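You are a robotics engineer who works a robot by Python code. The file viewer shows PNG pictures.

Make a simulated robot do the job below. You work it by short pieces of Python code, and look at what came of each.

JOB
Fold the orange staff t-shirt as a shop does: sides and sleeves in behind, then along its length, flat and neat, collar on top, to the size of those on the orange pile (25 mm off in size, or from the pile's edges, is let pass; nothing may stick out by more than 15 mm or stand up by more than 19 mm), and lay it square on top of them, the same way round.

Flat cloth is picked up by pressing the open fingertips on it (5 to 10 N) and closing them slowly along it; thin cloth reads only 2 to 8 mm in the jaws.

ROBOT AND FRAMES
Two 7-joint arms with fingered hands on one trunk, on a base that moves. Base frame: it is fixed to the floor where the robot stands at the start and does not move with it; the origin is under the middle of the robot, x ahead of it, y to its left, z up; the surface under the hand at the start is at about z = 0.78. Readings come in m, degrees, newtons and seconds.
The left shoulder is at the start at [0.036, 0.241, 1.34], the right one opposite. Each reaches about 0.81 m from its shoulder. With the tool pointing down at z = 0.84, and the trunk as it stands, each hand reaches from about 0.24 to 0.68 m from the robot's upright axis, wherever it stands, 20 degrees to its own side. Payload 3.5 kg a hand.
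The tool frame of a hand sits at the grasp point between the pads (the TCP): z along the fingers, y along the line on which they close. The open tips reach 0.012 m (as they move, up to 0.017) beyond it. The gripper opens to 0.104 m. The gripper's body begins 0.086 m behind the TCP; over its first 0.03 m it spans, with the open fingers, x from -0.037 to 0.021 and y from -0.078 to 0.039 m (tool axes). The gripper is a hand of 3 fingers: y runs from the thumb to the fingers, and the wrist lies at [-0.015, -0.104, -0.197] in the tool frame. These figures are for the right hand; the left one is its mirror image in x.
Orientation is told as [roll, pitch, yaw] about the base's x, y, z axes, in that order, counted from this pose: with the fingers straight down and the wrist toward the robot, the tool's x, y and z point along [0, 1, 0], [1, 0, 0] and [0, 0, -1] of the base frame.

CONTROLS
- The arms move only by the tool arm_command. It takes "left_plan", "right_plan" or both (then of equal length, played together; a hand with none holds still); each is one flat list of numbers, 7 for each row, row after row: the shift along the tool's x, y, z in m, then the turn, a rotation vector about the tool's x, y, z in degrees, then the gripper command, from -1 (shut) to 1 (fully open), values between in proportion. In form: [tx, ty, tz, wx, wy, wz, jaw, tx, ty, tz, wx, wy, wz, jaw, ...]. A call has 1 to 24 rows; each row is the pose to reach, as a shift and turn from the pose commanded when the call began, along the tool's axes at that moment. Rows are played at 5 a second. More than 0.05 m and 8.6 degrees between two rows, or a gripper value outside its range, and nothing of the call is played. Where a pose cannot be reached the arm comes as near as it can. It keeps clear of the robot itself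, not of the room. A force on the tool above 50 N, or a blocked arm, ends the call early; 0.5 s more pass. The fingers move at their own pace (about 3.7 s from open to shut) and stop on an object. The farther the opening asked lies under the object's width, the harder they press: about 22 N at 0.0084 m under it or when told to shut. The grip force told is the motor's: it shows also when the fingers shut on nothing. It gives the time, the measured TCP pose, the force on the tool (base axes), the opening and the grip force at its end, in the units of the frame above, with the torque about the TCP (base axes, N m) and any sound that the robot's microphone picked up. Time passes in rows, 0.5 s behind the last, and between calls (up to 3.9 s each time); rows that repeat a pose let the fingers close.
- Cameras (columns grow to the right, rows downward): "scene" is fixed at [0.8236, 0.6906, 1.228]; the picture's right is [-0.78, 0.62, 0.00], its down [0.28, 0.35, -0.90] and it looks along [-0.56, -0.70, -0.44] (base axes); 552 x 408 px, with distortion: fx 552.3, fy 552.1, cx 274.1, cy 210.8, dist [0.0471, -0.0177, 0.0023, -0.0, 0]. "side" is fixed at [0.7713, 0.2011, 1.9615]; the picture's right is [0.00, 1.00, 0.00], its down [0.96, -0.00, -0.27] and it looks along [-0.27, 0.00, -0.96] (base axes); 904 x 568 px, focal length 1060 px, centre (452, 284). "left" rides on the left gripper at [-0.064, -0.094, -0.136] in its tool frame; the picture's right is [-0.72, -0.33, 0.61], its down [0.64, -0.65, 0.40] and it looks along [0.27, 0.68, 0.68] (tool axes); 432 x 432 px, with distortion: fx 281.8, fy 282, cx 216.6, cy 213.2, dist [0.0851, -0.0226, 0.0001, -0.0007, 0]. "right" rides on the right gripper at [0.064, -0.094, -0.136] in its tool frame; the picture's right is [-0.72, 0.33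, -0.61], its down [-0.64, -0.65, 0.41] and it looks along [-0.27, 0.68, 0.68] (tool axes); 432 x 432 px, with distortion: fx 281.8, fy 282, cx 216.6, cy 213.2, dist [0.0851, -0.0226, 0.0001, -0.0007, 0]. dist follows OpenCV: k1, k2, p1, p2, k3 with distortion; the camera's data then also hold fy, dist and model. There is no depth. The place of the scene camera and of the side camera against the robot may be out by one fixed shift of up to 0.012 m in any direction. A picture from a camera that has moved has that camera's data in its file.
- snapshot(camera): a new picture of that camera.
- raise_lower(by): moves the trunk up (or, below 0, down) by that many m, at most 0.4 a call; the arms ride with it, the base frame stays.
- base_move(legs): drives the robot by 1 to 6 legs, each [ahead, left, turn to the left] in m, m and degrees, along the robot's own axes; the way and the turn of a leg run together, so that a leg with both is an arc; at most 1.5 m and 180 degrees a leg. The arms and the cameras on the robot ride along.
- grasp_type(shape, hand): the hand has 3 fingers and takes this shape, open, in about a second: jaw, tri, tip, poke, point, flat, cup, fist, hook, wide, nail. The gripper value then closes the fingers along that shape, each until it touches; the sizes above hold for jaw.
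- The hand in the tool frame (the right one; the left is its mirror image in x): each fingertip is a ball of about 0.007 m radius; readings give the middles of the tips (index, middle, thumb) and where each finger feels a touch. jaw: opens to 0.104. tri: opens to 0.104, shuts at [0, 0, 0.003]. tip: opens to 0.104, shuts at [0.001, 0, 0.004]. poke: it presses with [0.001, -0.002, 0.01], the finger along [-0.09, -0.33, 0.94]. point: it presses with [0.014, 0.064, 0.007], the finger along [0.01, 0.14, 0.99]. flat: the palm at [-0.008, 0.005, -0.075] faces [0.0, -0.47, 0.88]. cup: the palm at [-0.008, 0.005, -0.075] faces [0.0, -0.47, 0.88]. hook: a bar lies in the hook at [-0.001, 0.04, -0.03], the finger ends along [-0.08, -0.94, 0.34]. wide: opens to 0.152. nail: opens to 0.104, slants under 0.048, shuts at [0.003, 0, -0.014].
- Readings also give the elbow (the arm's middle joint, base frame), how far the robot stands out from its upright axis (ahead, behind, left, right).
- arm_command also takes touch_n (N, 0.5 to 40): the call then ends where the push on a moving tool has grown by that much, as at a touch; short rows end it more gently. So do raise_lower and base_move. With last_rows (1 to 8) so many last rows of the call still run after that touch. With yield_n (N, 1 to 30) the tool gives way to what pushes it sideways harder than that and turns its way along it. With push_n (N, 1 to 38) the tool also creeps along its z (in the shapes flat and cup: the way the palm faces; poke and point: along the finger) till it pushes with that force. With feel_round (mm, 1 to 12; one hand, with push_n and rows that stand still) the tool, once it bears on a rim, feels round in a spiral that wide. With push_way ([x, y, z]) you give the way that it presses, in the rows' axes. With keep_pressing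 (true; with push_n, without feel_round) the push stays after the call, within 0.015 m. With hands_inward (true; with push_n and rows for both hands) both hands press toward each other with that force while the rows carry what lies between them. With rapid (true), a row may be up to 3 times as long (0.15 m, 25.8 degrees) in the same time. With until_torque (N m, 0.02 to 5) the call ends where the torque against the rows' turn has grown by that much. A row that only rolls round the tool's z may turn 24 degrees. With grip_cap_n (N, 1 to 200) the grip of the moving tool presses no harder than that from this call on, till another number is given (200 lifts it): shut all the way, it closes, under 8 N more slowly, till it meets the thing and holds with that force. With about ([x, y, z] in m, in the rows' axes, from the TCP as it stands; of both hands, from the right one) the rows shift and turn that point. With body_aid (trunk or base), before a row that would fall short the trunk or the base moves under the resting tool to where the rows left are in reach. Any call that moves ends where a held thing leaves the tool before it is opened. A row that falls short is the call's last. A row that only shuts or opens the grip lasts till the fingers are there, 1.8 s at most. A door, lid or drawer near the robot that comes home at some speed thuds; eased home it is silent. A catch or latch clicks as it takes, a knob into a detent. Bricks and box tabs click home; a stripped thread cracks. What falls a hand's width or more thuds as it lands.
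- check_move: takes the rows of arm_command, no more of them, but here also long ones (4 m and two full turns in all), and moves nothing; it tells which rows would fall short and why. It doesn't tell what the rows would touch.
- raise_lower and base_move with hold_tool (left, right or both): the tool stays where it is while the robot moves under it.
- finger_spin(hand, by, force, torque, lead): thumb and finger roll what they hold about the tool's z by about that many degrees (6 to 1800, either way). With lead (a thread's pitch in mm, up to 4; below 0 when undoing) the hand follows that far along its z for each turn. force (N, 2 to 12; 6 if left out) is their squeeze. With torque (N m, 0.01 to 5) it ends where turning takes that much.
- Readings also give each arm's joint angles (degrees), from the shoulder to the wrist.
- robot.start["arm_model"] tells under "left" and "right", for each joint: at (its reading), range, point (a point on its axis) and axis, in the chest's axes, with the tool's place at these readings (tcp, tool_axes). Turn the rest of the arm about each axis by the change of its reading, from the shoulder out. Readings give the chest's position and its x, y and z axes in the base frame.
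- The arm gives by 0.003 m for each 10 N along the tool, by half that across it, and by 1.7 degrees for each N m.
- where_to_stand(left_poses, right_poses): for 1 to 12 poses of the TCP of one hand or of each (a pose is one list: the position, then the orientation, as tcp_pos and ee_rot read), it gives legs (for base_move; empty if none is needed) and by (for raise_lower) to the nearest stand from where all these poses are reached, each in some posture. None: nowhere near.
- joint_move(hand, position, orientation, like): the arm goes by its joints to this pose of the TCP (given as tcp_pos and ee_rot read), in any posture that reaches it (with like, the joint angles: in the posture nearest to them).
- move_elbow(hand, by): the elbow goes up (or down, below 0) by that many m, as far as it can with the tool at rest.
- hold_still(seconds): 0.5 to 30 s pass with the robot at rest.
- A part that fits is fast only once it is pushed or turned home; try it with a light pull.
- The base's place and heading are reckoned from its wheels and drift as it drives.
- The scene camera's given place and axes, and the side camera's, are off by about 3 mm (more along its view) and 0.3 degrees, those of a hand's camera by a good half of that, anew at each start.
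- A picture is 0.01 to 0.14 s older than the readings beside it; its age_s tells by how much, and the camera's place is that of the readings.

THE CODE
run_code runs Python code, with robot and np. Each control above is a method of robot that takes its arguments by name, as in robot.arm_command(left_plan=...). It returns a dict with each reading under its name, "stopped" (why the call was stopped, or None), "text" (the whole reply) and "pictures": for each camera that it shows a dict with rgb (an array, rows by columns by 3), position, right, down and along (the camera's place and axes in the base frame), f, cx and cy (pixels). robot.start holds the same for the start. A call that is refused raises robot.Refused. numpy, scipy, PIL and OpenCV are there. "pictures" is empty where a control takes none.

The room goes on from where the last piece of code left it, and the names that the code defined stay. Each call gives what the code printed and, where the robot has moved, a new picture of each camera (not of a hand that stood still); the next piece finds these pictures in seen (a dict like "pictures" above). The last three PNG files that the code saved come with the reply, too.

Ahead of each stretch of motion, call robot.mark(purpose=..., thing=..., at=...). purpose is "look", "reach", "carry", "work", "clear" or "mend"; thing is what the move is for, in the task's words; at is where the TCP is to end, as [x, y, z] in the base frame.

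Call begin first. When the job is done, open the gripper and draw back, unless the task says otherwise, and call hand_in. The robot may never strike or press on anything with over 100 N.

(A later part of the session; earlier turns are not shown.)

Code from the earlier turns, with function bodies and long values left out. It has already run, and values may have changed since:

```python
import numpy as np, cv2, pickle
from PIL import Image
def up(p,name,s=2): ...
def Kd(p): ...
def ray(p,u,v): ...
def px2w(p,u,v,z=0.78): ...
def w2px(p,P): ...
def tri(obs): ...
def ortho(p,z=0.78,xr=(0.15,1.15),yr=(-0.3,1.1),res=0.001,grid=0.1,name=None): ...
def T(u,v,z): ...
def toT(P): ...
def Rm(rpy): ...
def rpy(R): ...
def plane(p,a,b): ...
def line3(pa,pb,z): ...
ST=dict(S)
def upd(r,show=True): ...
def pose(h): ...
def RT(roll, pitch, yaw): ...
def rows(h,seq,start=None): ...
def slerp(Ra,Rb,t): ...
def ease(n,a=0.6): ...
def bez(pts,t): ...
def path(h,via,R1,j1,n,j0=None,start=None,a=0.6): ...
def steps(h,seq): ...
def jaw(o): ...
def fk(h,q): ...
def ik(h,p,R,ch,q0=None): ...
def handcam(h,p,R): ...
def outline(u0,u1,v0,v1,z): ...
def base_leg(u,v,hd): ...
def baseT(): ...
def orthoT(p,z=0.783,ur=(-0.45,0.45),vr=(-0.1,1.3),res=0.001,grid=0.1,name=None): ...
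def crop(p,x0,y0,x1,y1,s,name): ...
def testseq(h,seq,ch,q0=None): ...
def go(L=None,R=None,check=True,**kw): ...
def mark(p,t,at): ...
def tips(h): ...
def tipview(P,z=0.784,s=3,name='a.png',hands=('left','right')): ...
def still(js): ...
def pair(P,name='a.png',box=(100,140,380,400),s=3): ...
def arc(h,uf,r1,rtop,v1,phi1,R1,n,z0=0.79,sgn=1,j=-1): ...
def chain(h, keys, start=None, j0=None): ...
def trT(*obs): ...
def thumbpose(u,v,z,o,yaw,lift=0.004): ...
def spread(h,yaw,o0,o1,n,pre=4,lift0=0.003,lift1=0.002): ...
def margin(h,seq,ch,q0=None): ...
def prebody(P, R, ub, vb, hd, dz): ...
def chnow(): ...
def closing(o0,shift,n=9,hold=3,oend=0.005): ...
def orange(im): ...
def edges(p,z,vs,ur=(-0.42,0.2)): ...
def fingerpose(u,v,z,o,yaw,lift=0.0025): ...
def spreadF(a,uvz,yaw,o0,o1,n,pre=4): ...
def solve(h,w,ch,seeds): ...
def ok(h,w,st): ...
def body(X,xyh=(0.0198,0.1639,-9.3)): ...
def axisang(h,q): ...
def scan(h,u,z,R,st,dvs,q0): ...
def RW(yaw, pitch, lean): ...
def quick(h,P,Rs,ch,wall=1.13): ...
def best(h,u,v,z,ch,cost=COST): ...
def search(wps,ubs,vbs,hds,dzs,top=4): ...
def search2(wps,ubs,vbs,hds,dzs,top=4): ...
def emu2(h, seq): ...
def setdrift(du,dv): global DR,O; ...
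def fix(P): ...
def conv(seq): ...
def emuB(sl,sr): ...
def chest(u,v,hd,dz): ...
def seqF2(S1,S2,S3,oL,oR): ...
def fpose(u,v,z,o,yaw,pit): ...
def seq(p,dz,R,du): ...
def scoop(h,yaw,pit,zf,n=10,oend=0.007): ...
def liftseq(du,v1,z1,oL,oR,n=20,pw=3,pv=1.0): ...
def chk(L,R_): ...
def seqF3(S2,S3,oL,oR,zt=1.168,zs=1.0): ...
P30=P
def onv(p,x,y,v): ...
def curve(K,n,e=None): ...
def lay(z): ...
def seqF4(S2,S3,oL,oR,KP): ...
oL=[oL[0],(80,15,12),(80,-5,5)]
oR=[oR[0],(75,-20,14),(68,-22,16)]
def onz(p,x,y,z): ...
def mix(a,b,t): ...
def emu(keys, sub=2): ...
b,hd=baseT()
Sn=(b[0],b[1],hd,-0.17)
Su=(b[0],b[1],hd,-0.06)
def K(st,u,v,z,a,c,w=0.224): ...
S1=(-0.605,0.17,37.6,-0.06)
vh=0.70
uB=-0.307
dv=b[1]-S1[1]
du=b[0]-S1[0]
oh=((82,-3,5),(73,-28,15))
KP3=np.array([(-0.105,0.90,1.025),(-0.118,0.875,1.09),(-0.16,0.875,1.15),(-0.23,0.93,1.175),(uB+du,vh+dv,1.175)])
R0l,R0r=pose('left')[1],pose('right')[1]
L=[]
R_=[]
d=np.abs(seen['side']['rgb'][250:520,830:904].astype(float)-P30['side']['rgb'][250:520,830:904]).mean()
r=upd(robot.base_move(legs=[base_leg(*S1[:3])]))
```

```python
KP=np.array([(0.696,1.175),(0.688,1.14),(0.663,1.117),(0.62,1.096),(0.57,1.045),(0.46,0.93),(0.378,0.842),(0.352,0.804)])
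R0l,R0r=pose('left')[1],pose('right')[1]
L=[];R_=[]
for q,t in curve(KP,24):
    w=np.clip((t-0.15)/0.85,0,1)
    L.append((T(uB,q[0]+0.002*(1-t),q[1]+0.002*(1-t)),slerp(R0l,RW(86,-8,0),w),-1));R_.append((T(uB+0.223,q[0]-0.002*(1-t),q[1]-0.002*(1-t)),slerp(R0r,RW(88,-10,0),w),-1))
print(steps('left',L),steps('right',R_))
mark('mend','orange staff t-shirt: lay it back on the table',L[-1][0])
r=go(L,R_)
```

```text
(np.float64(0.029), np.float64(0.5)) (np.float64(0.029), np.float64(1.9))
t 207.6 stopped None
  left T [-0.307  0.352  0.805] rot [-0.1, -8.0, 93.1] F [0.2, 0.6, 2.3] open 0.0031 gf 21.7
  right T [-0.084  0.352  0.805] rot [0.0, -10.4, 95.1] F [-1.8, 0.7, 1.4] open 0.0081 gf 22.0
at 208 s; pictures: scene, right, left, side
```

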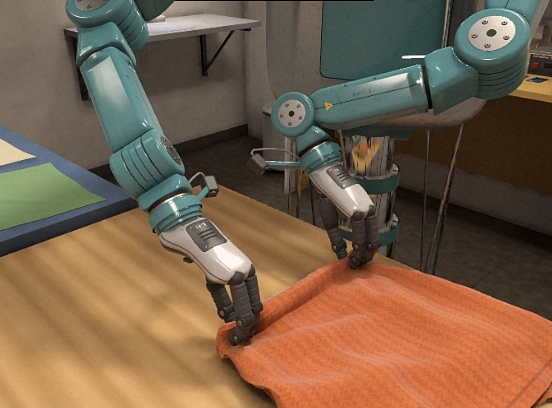

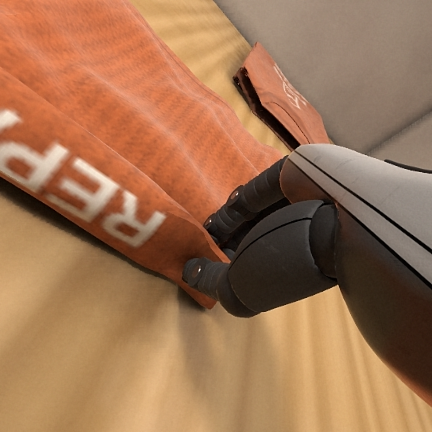

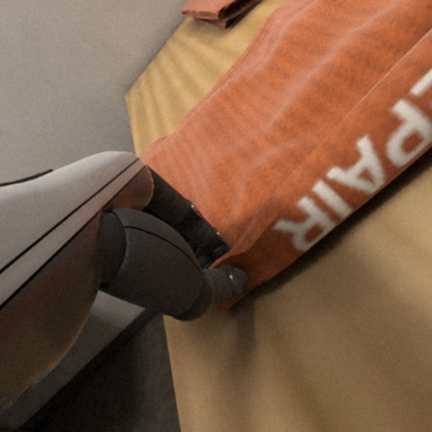

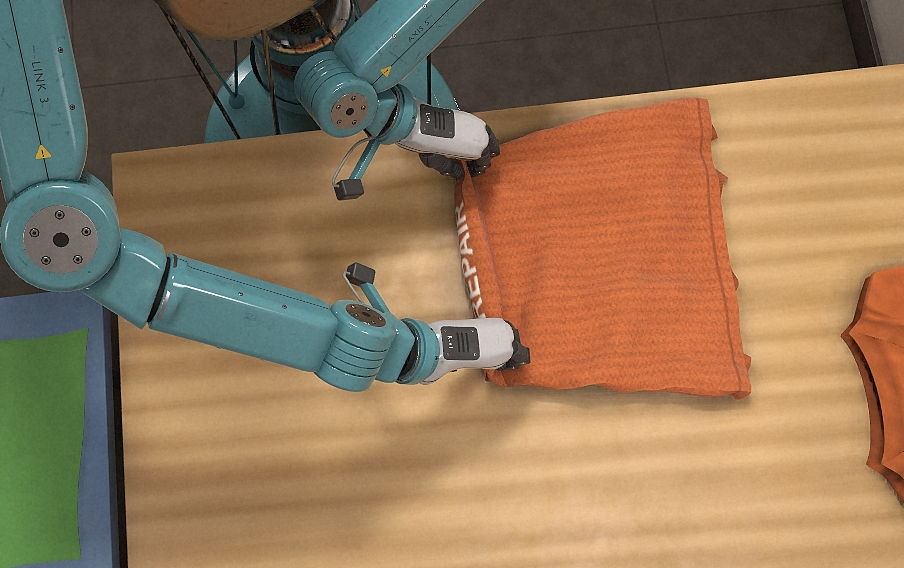

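```python
P=fix(seen);P33=P
orthoT(P['side'],z=0.79,ur=(-0.42,0.05),vr=(0.27,0.77),res=0.0005,grid=0.05,name='a.png')
crop(P['scene'],200,230,552,408,4,'b.png')
crop(P['side'],660,80,780,420,4,'c.png')
```

```text
at 208 s; pictures: a.png, b.png, c.png
```

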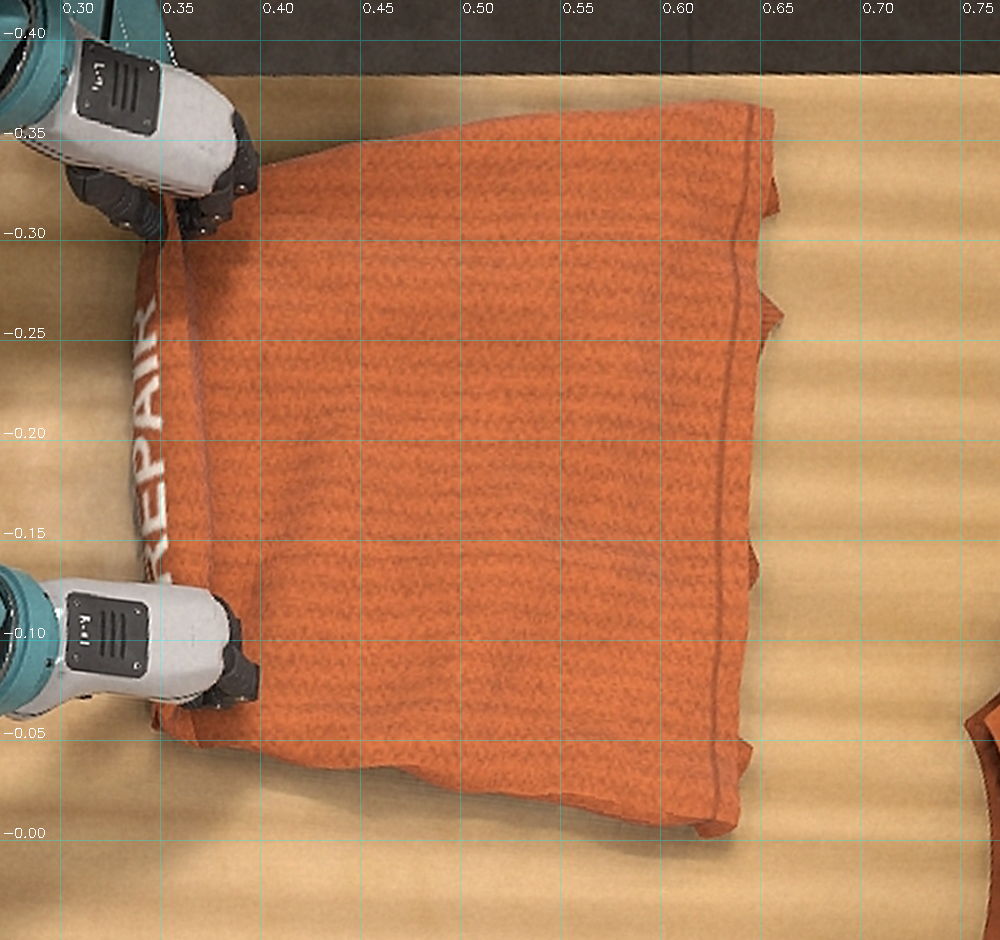

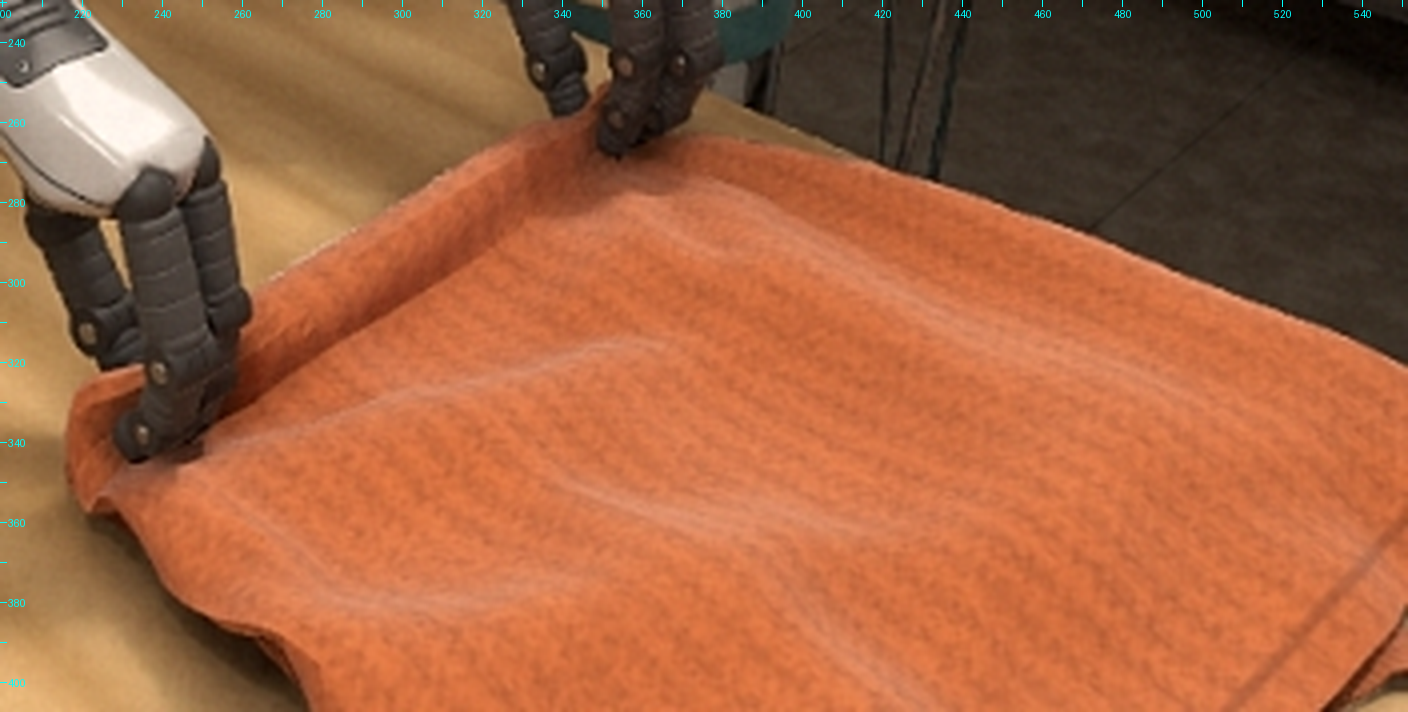

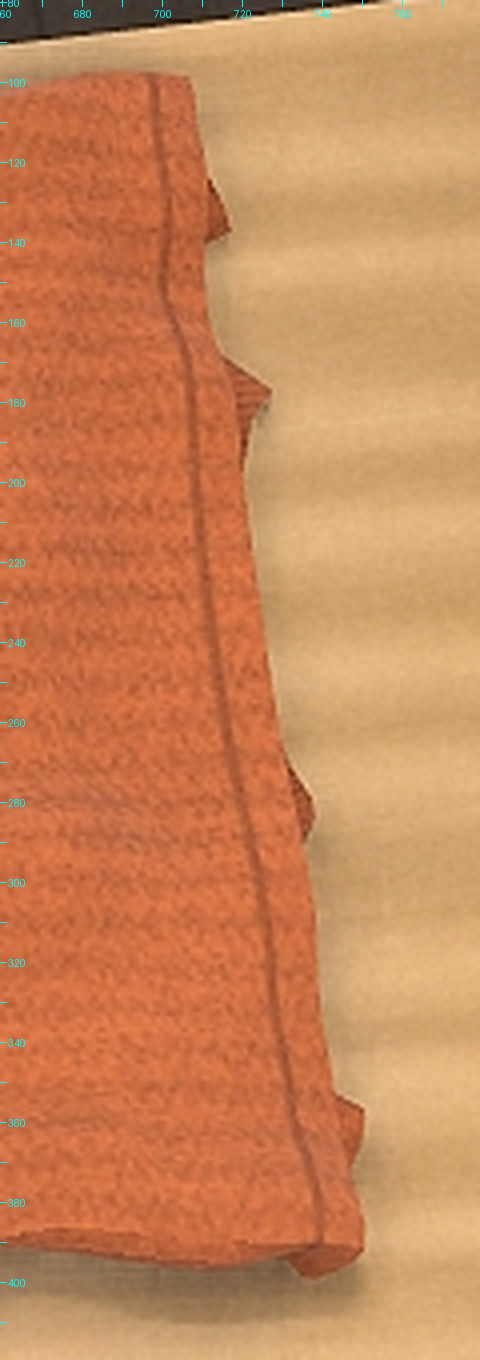

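```python
b,hd=baseT();Sn=(b[0],b[1],hd,-0.06)
def K2(st,l,a,r_,c): return (st,l,a,r_,c)
k0=K2(Sn,(-0.307,0.352,0.805),(86,-8,0),(-0.084,0.352,0.805),(88,-10,0))
for st in (Sn,(-0.60,0.24,hd,-0.06),(-0.60,0.30,hd,-0.06),(-0.60,0.34,hd,-0.06)):
  for oRr in ((88,5,0),(75,5,6),(70,3,10)):
    keys=[k0,K2(Sn,(-0.32,0.42,0.86),(86,0,0),(-0.07,0.42,0.86),(85,0,0)),K2(st,(-0.345,0.63,0.85),(86,5,0),(-0.028,0.615,0.85),oRr),K2(st,(-0.345,0.645,0.792),(86,5,0),(-0.028,0.63,0.792),oRr)]
    print(st,oRr,emu(keys,3)[:150])
```

```text
(np.float64(-0.61), np.float64(0.168), np.float64(37.6), -0.06) (88, 5, 0) right hand would fall short: row 5, 6, 7, 8, 9 (row 5: the arm is stretched; short by 0.066 m and 2.0 degrees; the last pose is in reach with the trun
(np.float64(-0.61), np.float64(0.168), np.float64(37.6), -0.06) (75, 5, 6) right hand would fall short: row 5, 6, 7, 8, 9 (row 5: the arm is stretched; short by 0.053 m and 3.0 degrees; the last pose is in reach with the trun
(np.float64(-0.61), np.float64(0.168), np.float64(37.6), -0.06) (70, 3, 10) right hand would fall short: row 5, 6, 7, 8, 9 (row 5: the arm is stretched; short by 0.043 m and 4.0 degrees; the last pose is in reach with the trun
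(-0.6, 0.24, np.float64(37.6), -0.06) (88, 5, 0) right hand would fall short: row 5, 6, 7, 8, 9 (row 5: the arm is stretched; short by 0.023 m and 1.0 degrees; the last pose is in reach with the trun
(-0.6, 0.24, np.float64(37.6), -0.06) (75, 5, 6) right hand would fall short: row 5, 6, 7, 8, 9 (row 5: the arm is stretched; short by 0.004 m and 0.0 degrees; the last pose is in reach with the trun
(-0.6, 0.24, np.float64(37.6), -0.06) (70, 3, 10) right hand would fall short: row 6, 7, 8, 9 (row 6: the arm is stretched; short by 0.031 m and 4.0 degrees; the last pose is in reach with the trunk m
(-0.6, 0.3, np.float64(37.6), -0.06) (88, 5, 0) right hand would fall short: row 6, 7, 8, 9 (row 6: the arm is stretched; short by 0.02 m and 2.0 degrees; the last pose is in reach with the trunk mo
(-0.6, 0.3, np.float64(37.6), -0.06) (75, 5, 6) right hand would fall short: row 7, 8, 9 (row 7: the arm is stretched; short by 0.01 m and 0.0 degrees; the last pose is in reach with the trunk moved
(-0.6, 0.3, np.float64(37.6), -0.06) (70, 3, 10) right hand would fall short: row 8, 9 (row 8: the arm is stretched; short by 0.005 m and 0.0 degrees; the last pose is in reach with the trunk moved b
(-0.6, 0.34, np.float64(37.6), -0.06) (88, 5, 0) right hand would fall short: row 7, 8, 9 (row 7: the arm is stretched; short by 0.01 m and 0.0 degrees; the last pose is in reach with the trunk moved
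(-0.6, 0.34, np.float64(37.6), -0.06) (75, 5, 6) right hand would fall short: row 9 (row 9: the arm is stretched; short by 0.005 m and 0.0 degrees; the last pose is in reach with the trunk moved by -
(-0.6, 0.34, np.float64(37.6), -0.06) (70, 3, 10) every row is in reach
at 209 s; pictures: scene, side
```

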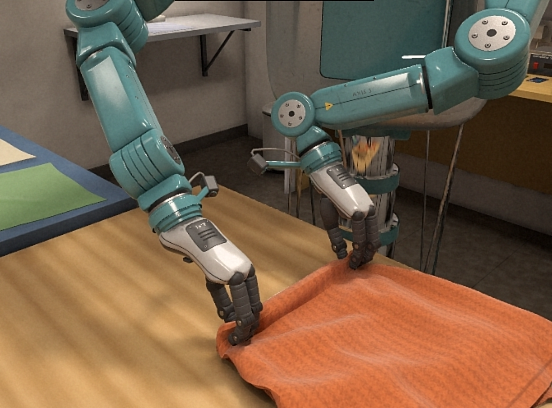

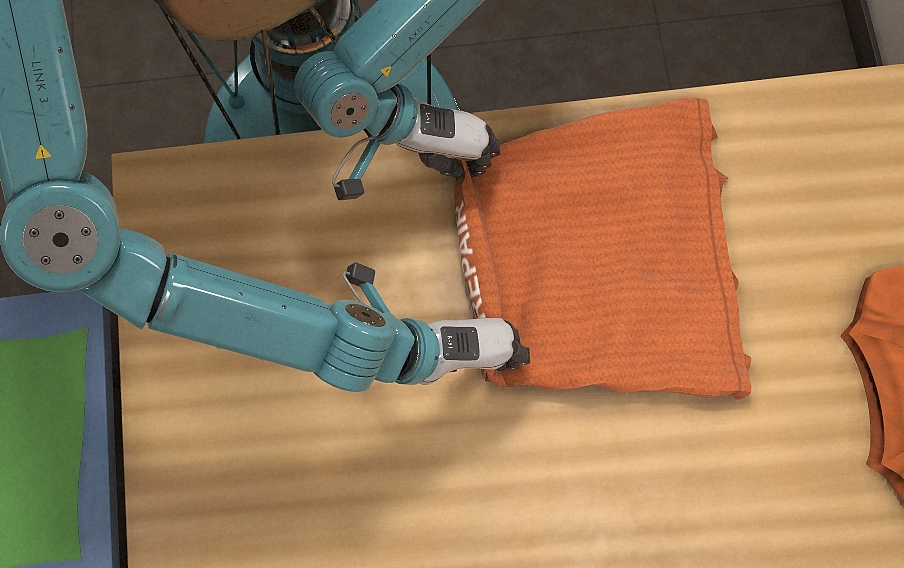

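```python
def unfoldkeys(vb,hd1,vb2,hd2,dz,oL1,oR1,oL2,oR2,oL3,oR3):
    A=(-0.60,vb,hd1,dz);B=(-0.60,vb2,hd2,dz)
    return [k0,K2(A,(-0.345,0.63,0.85),(86,5,0),(-0.028,0.615,0.85),oR1),K2(A,(-0.345,0.645,0.792),(86,5,0),(-0.028,0.63,0.792),oR1),
      K2(A,(-0.335,0.555,0.985),oL2,(-0.025,0.545,0.985),oR2),K2(B,(-0.335,0.115,0.985),oL2,(-0.025,0.105,0.985),oR2),K2(B,(-0.335,0.035,0.81),oL3,(-0.025,0.03,0.81),oR3)]
for vb,dz in ((0.36,-0.06),(0.39,-0.06),(0.33,-0.10),(0.36,-0.10)):
  for oL3 in ((80,15,0),(65,15,5)):
    print(vb,dz,oL3,emu(unfoldkeys(vb,hd,vb-0.44,hd,dz,(86,5,0),(82,3,3),(80,15,0),(82,0,3),oL3,(82,5,3)),3)[:330])
```

```text
0.36 -0.06 (80, 15, 0) every row is in reach
0.36 -0.06 (65, 15, 5) every row is in reach
0.39 -0.06 (80, 15, 0) every row is in reach
0.39 -0.06 (65, 15, 5) every row is in reach
0.33 -0.1 (80, 15, 0) every row is in reach
0.33 -0.1 (65, 15, 5) every row is in reach
0.36 -0.1 (80, 15, 0) every row is in reach
0.36 -0.1 (65, 15, 5) every row is in reach
at 209 s; pictures: scene, side
```

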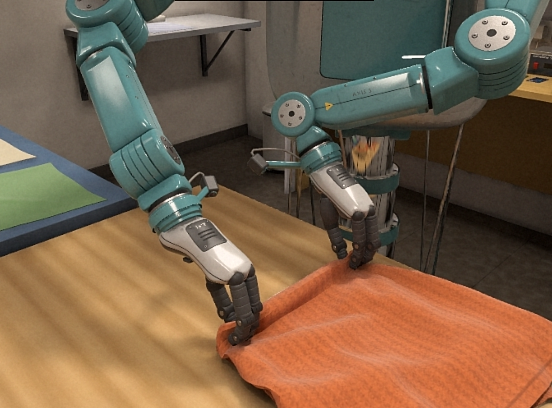

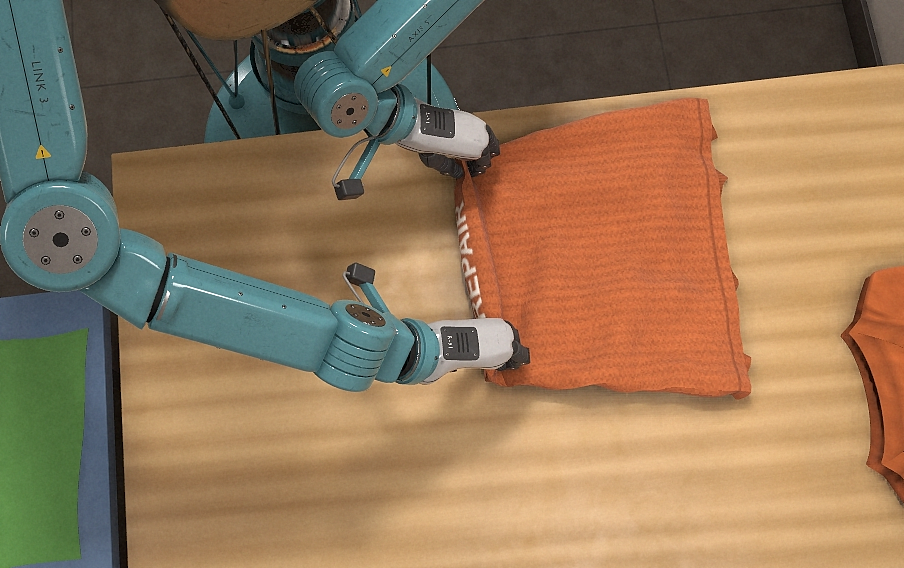

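```python
A=(-0.60,0.38,hd);dv=A[1]-b[1];du=A[0]-b[0]
def relseq(h,tgt,Rt,o1=0.045):
    p,R=pose(h);out=[]
    for k,o in enumerate((0.012,0.018,0.024,0.03)):
        out.append((p+R@np.array([0,-(o-0.007)/2,0])+np.array([0,0,0.001*k]),R,jaw(o)))
    q=out[-1][0]
    return out+path(h,[q+np.array([0,0,0.06]),tgt],Rt,jaw(o1),9,j0=jaw(0.033),start=(q,R))
L=relseq('left',T(-0.345-du,0.640-dv,0.845),RW(86,6,0));R_=relseq('right',T(-0.028-du,0.622-dv,0.845),RW(82,6,3))
print(steps('left',L),steps('right',R_))
mark('mend','orange staff t-shirt: to the hem corners, to open the length fold',T(-0.345,0.640,0.845))
r=go(L,R_)
r=upd(robot.base_move(legs=[base_leg(*A)]));print(baseT())
```

```text
(np.float64(0.019), np.float64(2.1)) (np.float64(0.016), np.float64(2.6))
t 212.4 stopped None
  left T [-0.355  0.428  0.844] rot [0.1, 5.7, 92.9] F [0.2, 0.2, -0.5] open 0.0443 gf 0.0
  right T [-0.038  0.41   0.844] rot [-3.0, 5.7, 88.6] F [-0.1, -0.3, -0.2] open 0.0443 gf 0.0
t 214.3 stopped None
  left T [-0.344  0.643  0.844] rot [0.0, 6.2, 92.9] F [0.1, 0.2, -0.9] open 0.0443 gf 0.1
  right T [-0.027  0.625  0.843] rot [-3.1, 5.9, 88.6] F [-0.1, 0.1, -0.5] open 0.0446 gf 0.1
(array([-0.596,  0.384]), np.float64(37.8))
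at 214 s; pictures: scene, right, left, side
```

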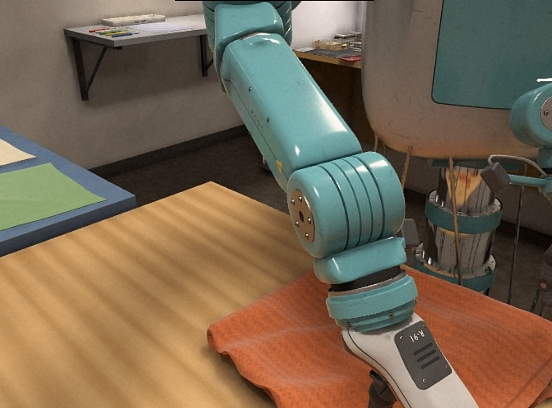

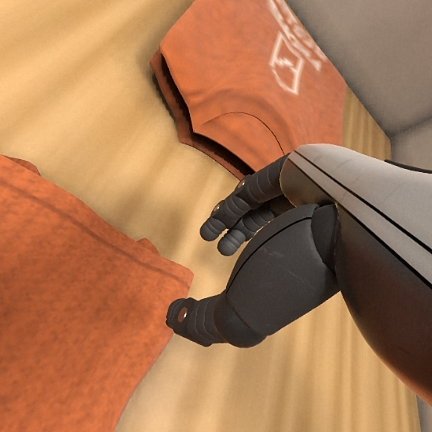

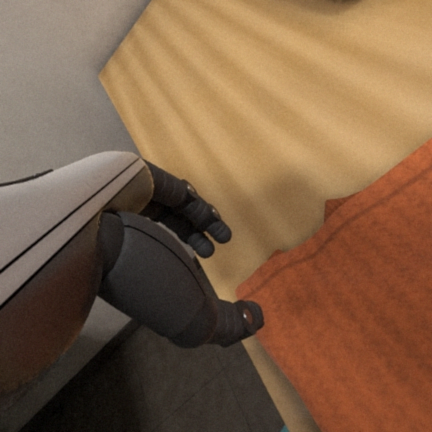

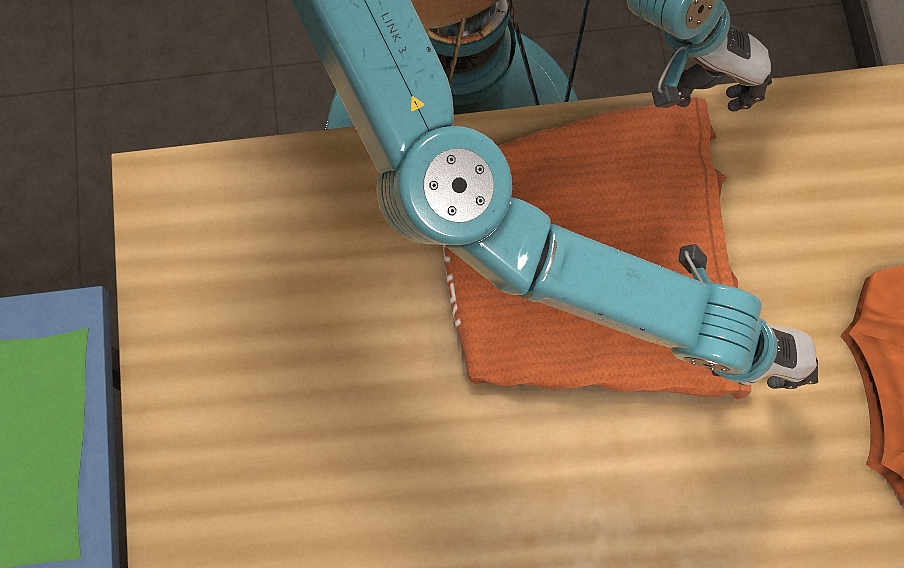

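```python
P=fix(seen);P34=P
def sidetips(P,hands=('left','right'),name='c.png',s=8,w=50):
    ims=[]
    for h in hands:
        c=w2px(P['side'],pose(h)[0]).astype(int);x0=int(np.clip(c[0]-w,0,904-2*w));y0=int(np.clip(c[1]-w,0,568-2*w))
        im=cv2.resize(P['side']['rgb'][y0:y0+2*w,x0:x0+2*w],None,fx=s,fy=s,interpolation=cv2.INTER_CUBIC)
        for t in tips(h):
            uv=(w2px(P['side'],t)-[x0,y0]+0.5)*s;cv2.circle(im,tuple(uv.astype(int)),int(6.3*s),(0,255,0),1)
        ims.append(im)
    Image.fromarray(np.hstack(ims)).save(name)
sidetips(P)
crop(P['left'],200,170,400,370,5,'a.png');crop(P['right'],0,130,230,350,5,'b.png')
```

```text
at 214 s; pictures: c.png, a.png, b.png
```

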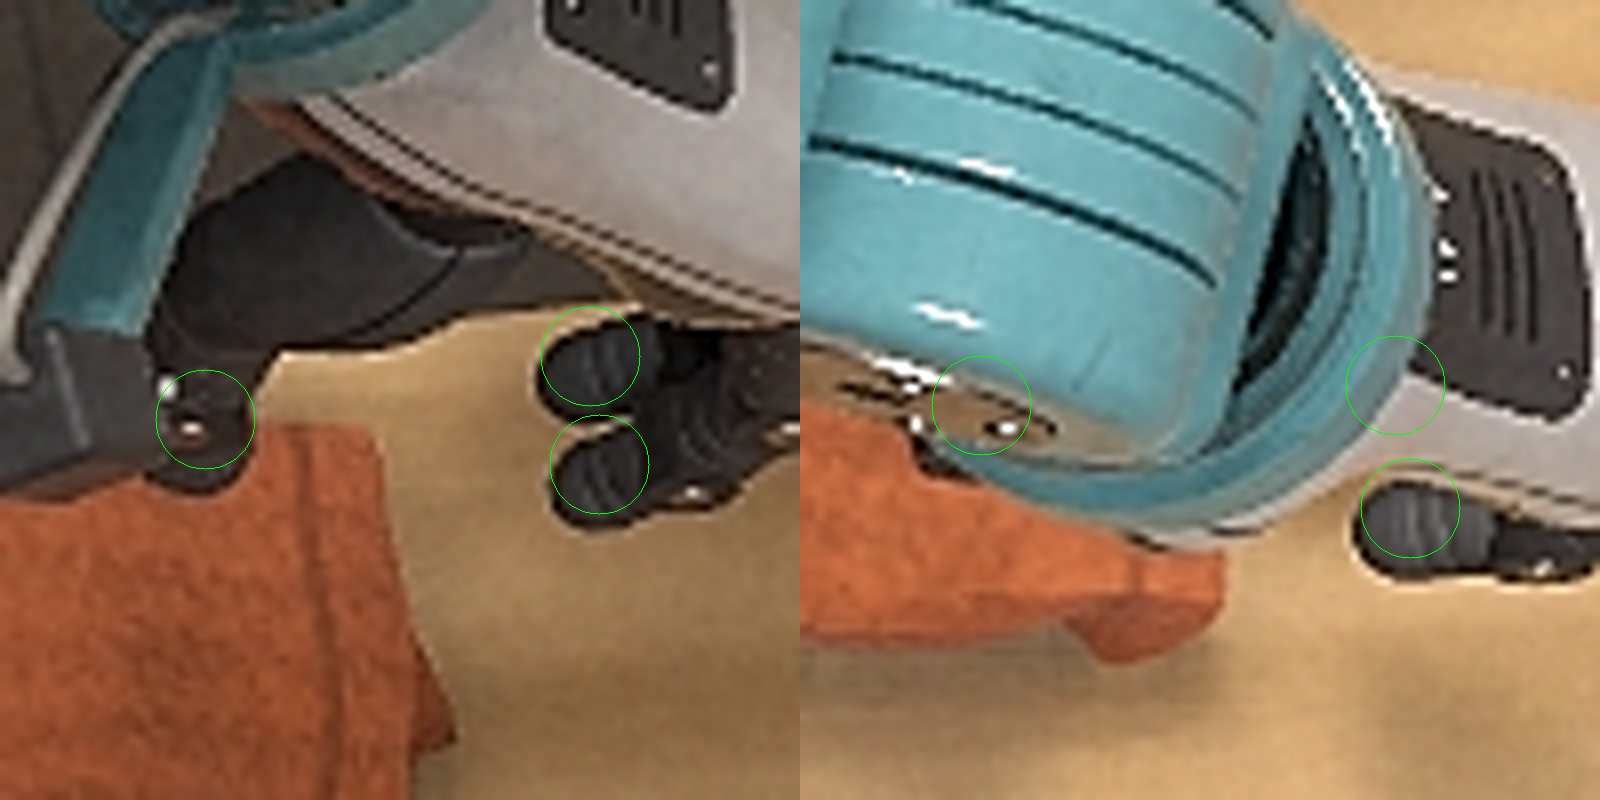

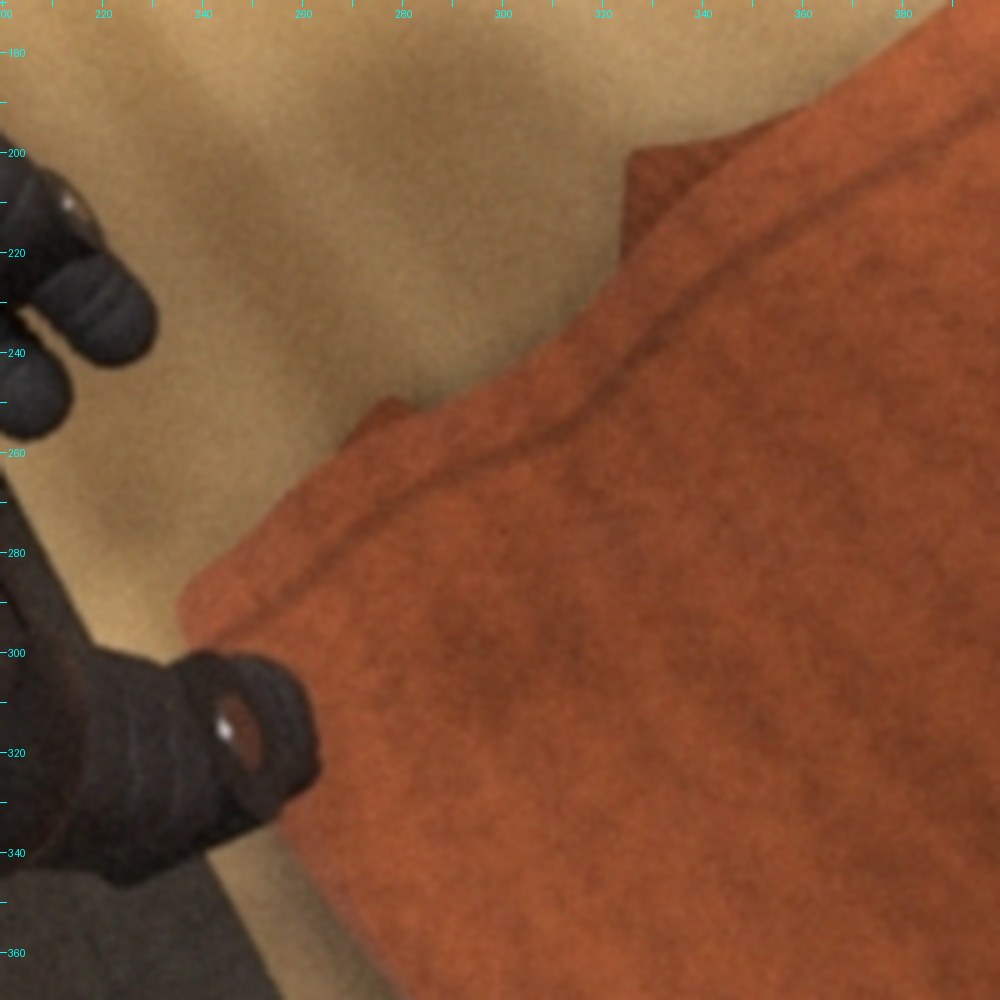

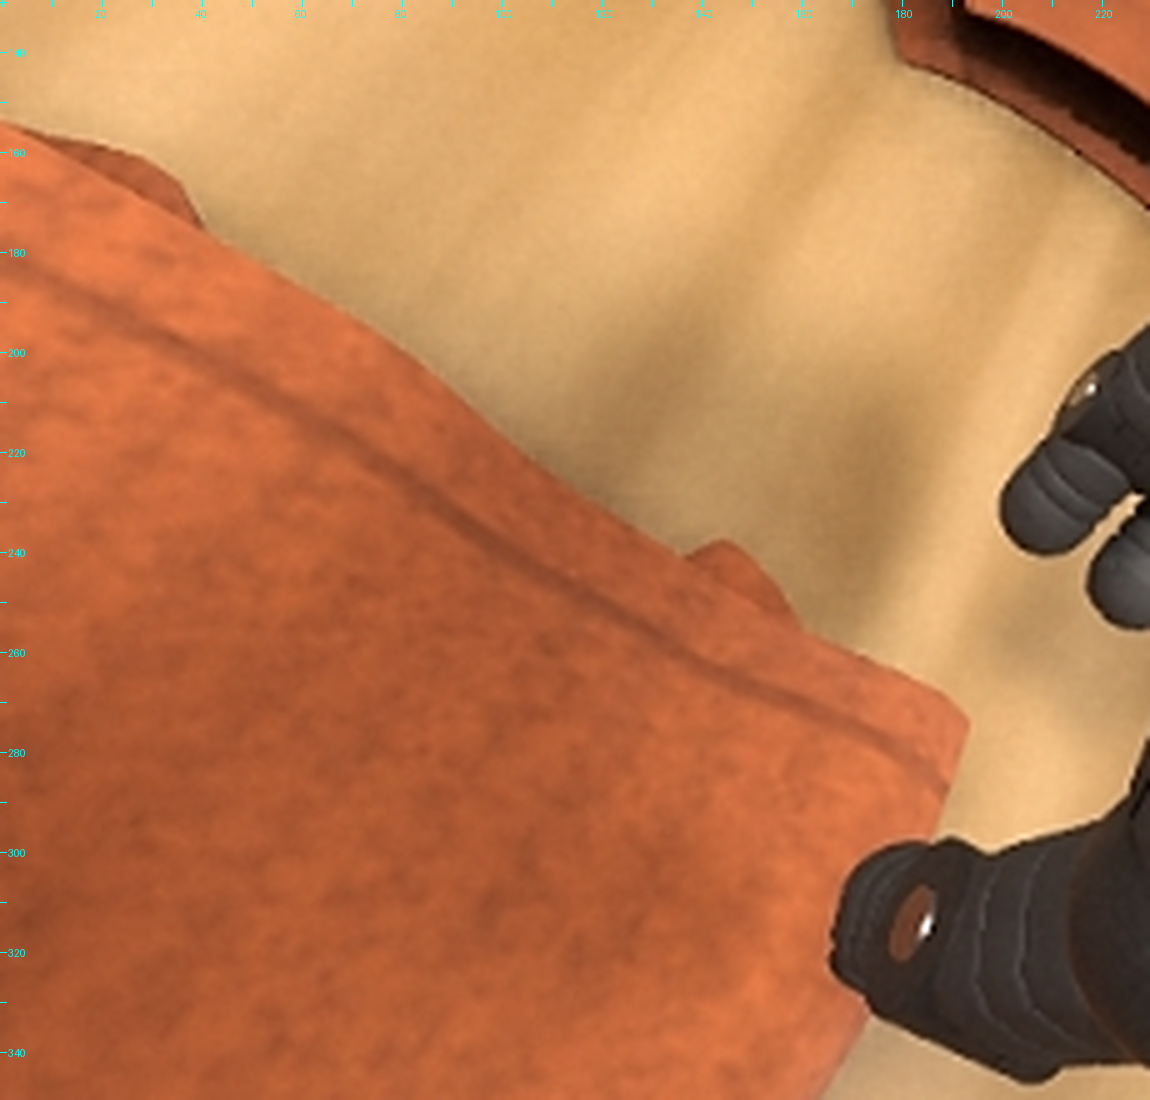

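```python
setdrift(-0.0085,-0.0055)
P=fix(seen);P34=P;S=fix(P33)['side']
print('near corner',trT((P['left'],236,289),(S,707,99)))
print('near flap',trT((P['left'],277,249),(S,717,137)))
print('near tip',trT((P['left'],325,200),(S,727,177)))
print('far corner',trT((P['right'],193,273),(S,750,388)))
print('far flap',trT((P['right'],145,238),(S,750,357)))
print('far lump',trT((P['right'],32,163),(S,738,282)))
print('near stitch at edge',trT((P['left'],241,298),(S,697.5,98.5)))
for h in ('left','right'): print(h,toT(pose(h)[0]).round(4),[toT(t).round(4) for t in tips(h)])
```

```text
near corner (array([-0.368,  0.658,  0.785]), array([0., 0.]))
near flap (array([-0.322,  0.665,  0.774]), array([0.001, 0.001]))
near tip (array([-0.268,  0.667,  0.778]), array([0.001, 0.001]))
far corner (array([-0.01 ,  0.636,  0.8  ]), array([0.001, 0.001]))
far flap (array([-0.049,  0.651,  0.775]), array([0.001, 0.001]))
far lump (array([-0.14 ,  0.655,  0.774]), array([0.002, 0.002]))
near stitch at edge (array([-0.358,  0.64 ,  0.809]), array([0., 0.]))
left [-0.342  0.643  0.844] [array([-0.334,  0.671,  0.837]), array([-0.351,  0.673,  0.837]), array([-0.344,  0.614,  0.845])]
right [-0.025  0.625  0.843] [array([-0.026,  0.653,  0.836]), array([-0.009,  0.652,  0.837]), array([-0.029,  0.595,  0.844])]
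at 214 s; pictures: none, as the robot has not moved
```

```python
def scoopF(h,u,v,zt,zf,yaw,lean=0,o0=0.044,n=10,oend=0.004,pmax=13):
    # thumb stays at (u,v,zt); the fingers come in along the height zf
    def ps(o):
        d=max(o,oend)+0.015;pit=min(pmax,np.degrees(np.arcsin(np.clip((zt-zf-0.0012)/d,-1,1))))
        R=RW(yaw,pit,lean);return T(u,v,zt)-R@np.array([0,-d/2,0.003]),R,jaw(o)
    a=ps(o0)
    out=path(h,[a[0]+np.array([0,0,0.025]),a[0]],a[1],a[2],6)
    out+=[ps(o0*(1-t)) for t in np.arange(1,n+1)/n]
    return out+[out[-1]]*2
L=scoopF('left',-0.346,0.625,0.7940,0.7876,86);R_=scoopF('right',-0.029,0.606,0.7945,0.7880,84,2)
print(steps('left',L),steps('right',R_))
mark('mend','orange staff t-shirt: grip the hem corners',L[-1][0])
r=go(L,R_)
for h in ('left','right'): print(h,[toT(t).round(4) for t in tips(h)])
```

```text
(np.float64(0.011), np.float64(2.0)) (np.float64(0.011), np.float64(2.0))
t 219.5 stopped None
  left T [-0.345  0.634  0.795] rot [-0.1, 12.7, 92.8] F [-0.3, 1.2, -0.4] open 0.0047 gf 21.8
  right T [-0.028  0.615  0.795] rot [-2.1, 12.5, 90.5] F [-0.2, 1.3, 0.7] open 0.0 gf 22.0
left [array([-0.336,  0.641,  0.789]), array([-0.356,  0.64 ,  0.792]), array([-0.345,  0.633,  0.795])]
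right [array([-0.034,  0.62 ,  0.79 ]), array([-0.017,  0.62 ,  0.79 ]), array([-0.025,  0.613,  0.797])]
at 220 s; pictures: scene, right, left, side
```

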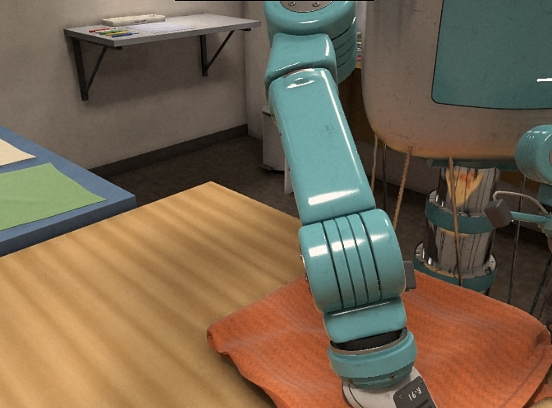

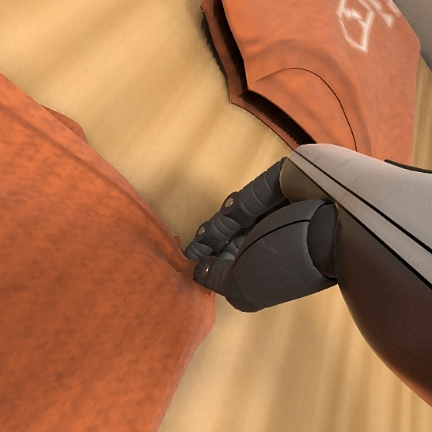

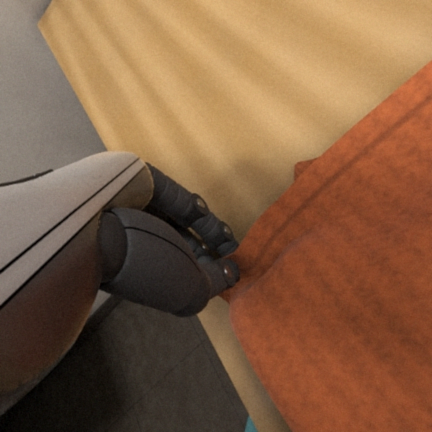

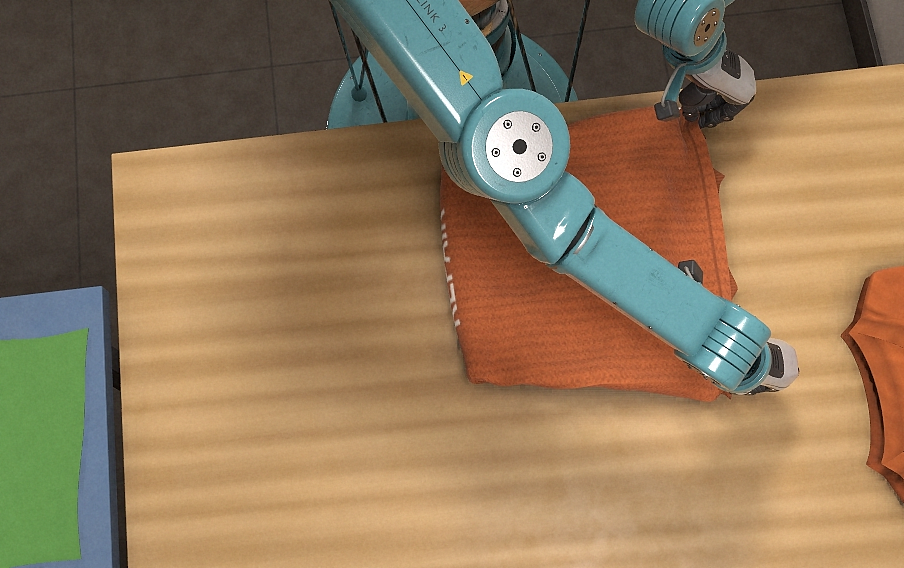

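```python
def two(KL,KR,RL1,RR1,n,j=-1,a=0.6):
    R0l,R0r=pose('left')[1],pose('right')[1]
    KL=np.vstack([toT(pose('left')[0]),KL]);KR=np.vstack([toT(pose('right')[0]),KR]);e=ease(n,a)
    return ([(T(*q),slerp(R0l,RL1,t),j) for q,t in curve(KL,n,e)],[(T(*q),slerp(R0r,RR1,t),j) for q,t in curve(KR,n,e)])
L,R_=two([(-0.344,0.625,0.84),(-0.34,0.59,0.915),(-0.337,0.545,0.975)],[(-0.028,0.607,0.84),(-0.027,0.575,0.915),(-0.027,0.535,0.975)],RW(80,15,0),RW(82,5,3),12)
print(steps('left',L),steps('right',R_))
mark('mend','orange staff t-shirt: open the length fold',L[-1][0])
r=go(L,R_)
```

```text
(np.float64(0.023), np.float64(0.7)) (np.float64(0.022), np.float64(0.9))
t 223.7 stopped None
  left T [-0.337  0.545  0.975] rot [0.1, 15.4, 87.3] F [0.1, 0.8, -1.3] open 0.0037 gf 21.8
  right T [-0.027  0.536  0.976] rot [-2.9, 5.0, 88.6] F [0.2, 0.3, -1.0] open 0.0 gf 22.3
at 224 s; pictures: scene, right, left, side
```

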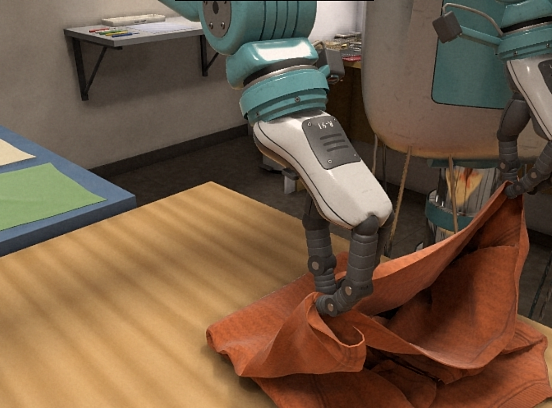

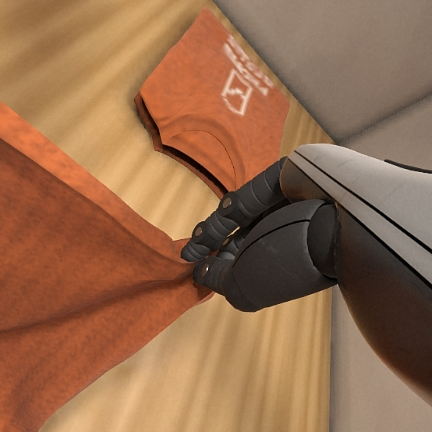

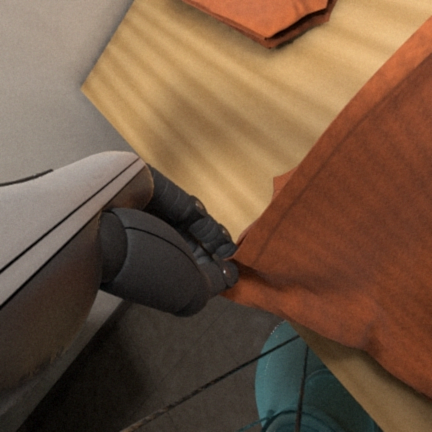

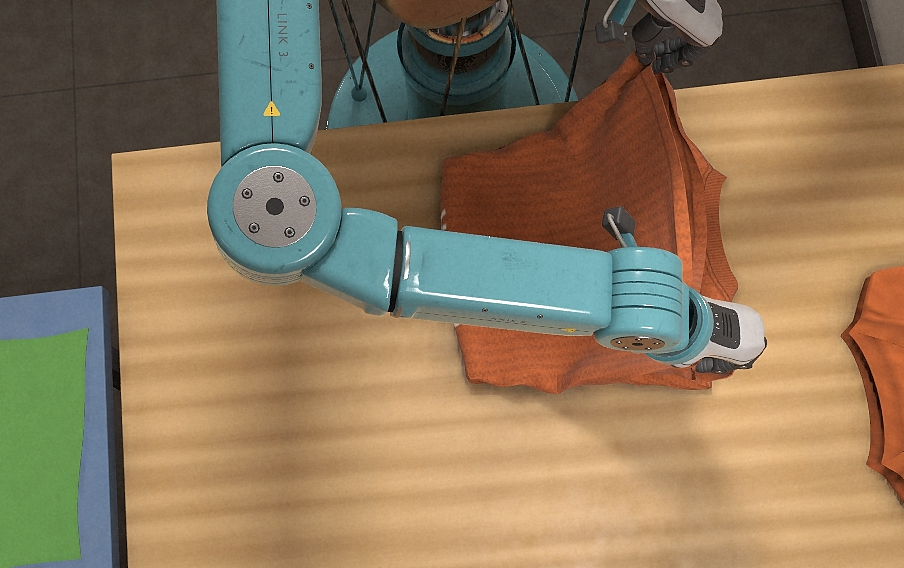

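```python
P={}
for c in ['scene','side','left','right']:
    P.update(robot.snapshot(camera=c)['pictures'])
P=fix(P);P35=P
crop(P['scene'],200,160,552,408,4,'a.png')
crop(P['side'],430,30,790,410,3,'b.png')
```

```text
at 225 s; pictures: a.png, b.png
```

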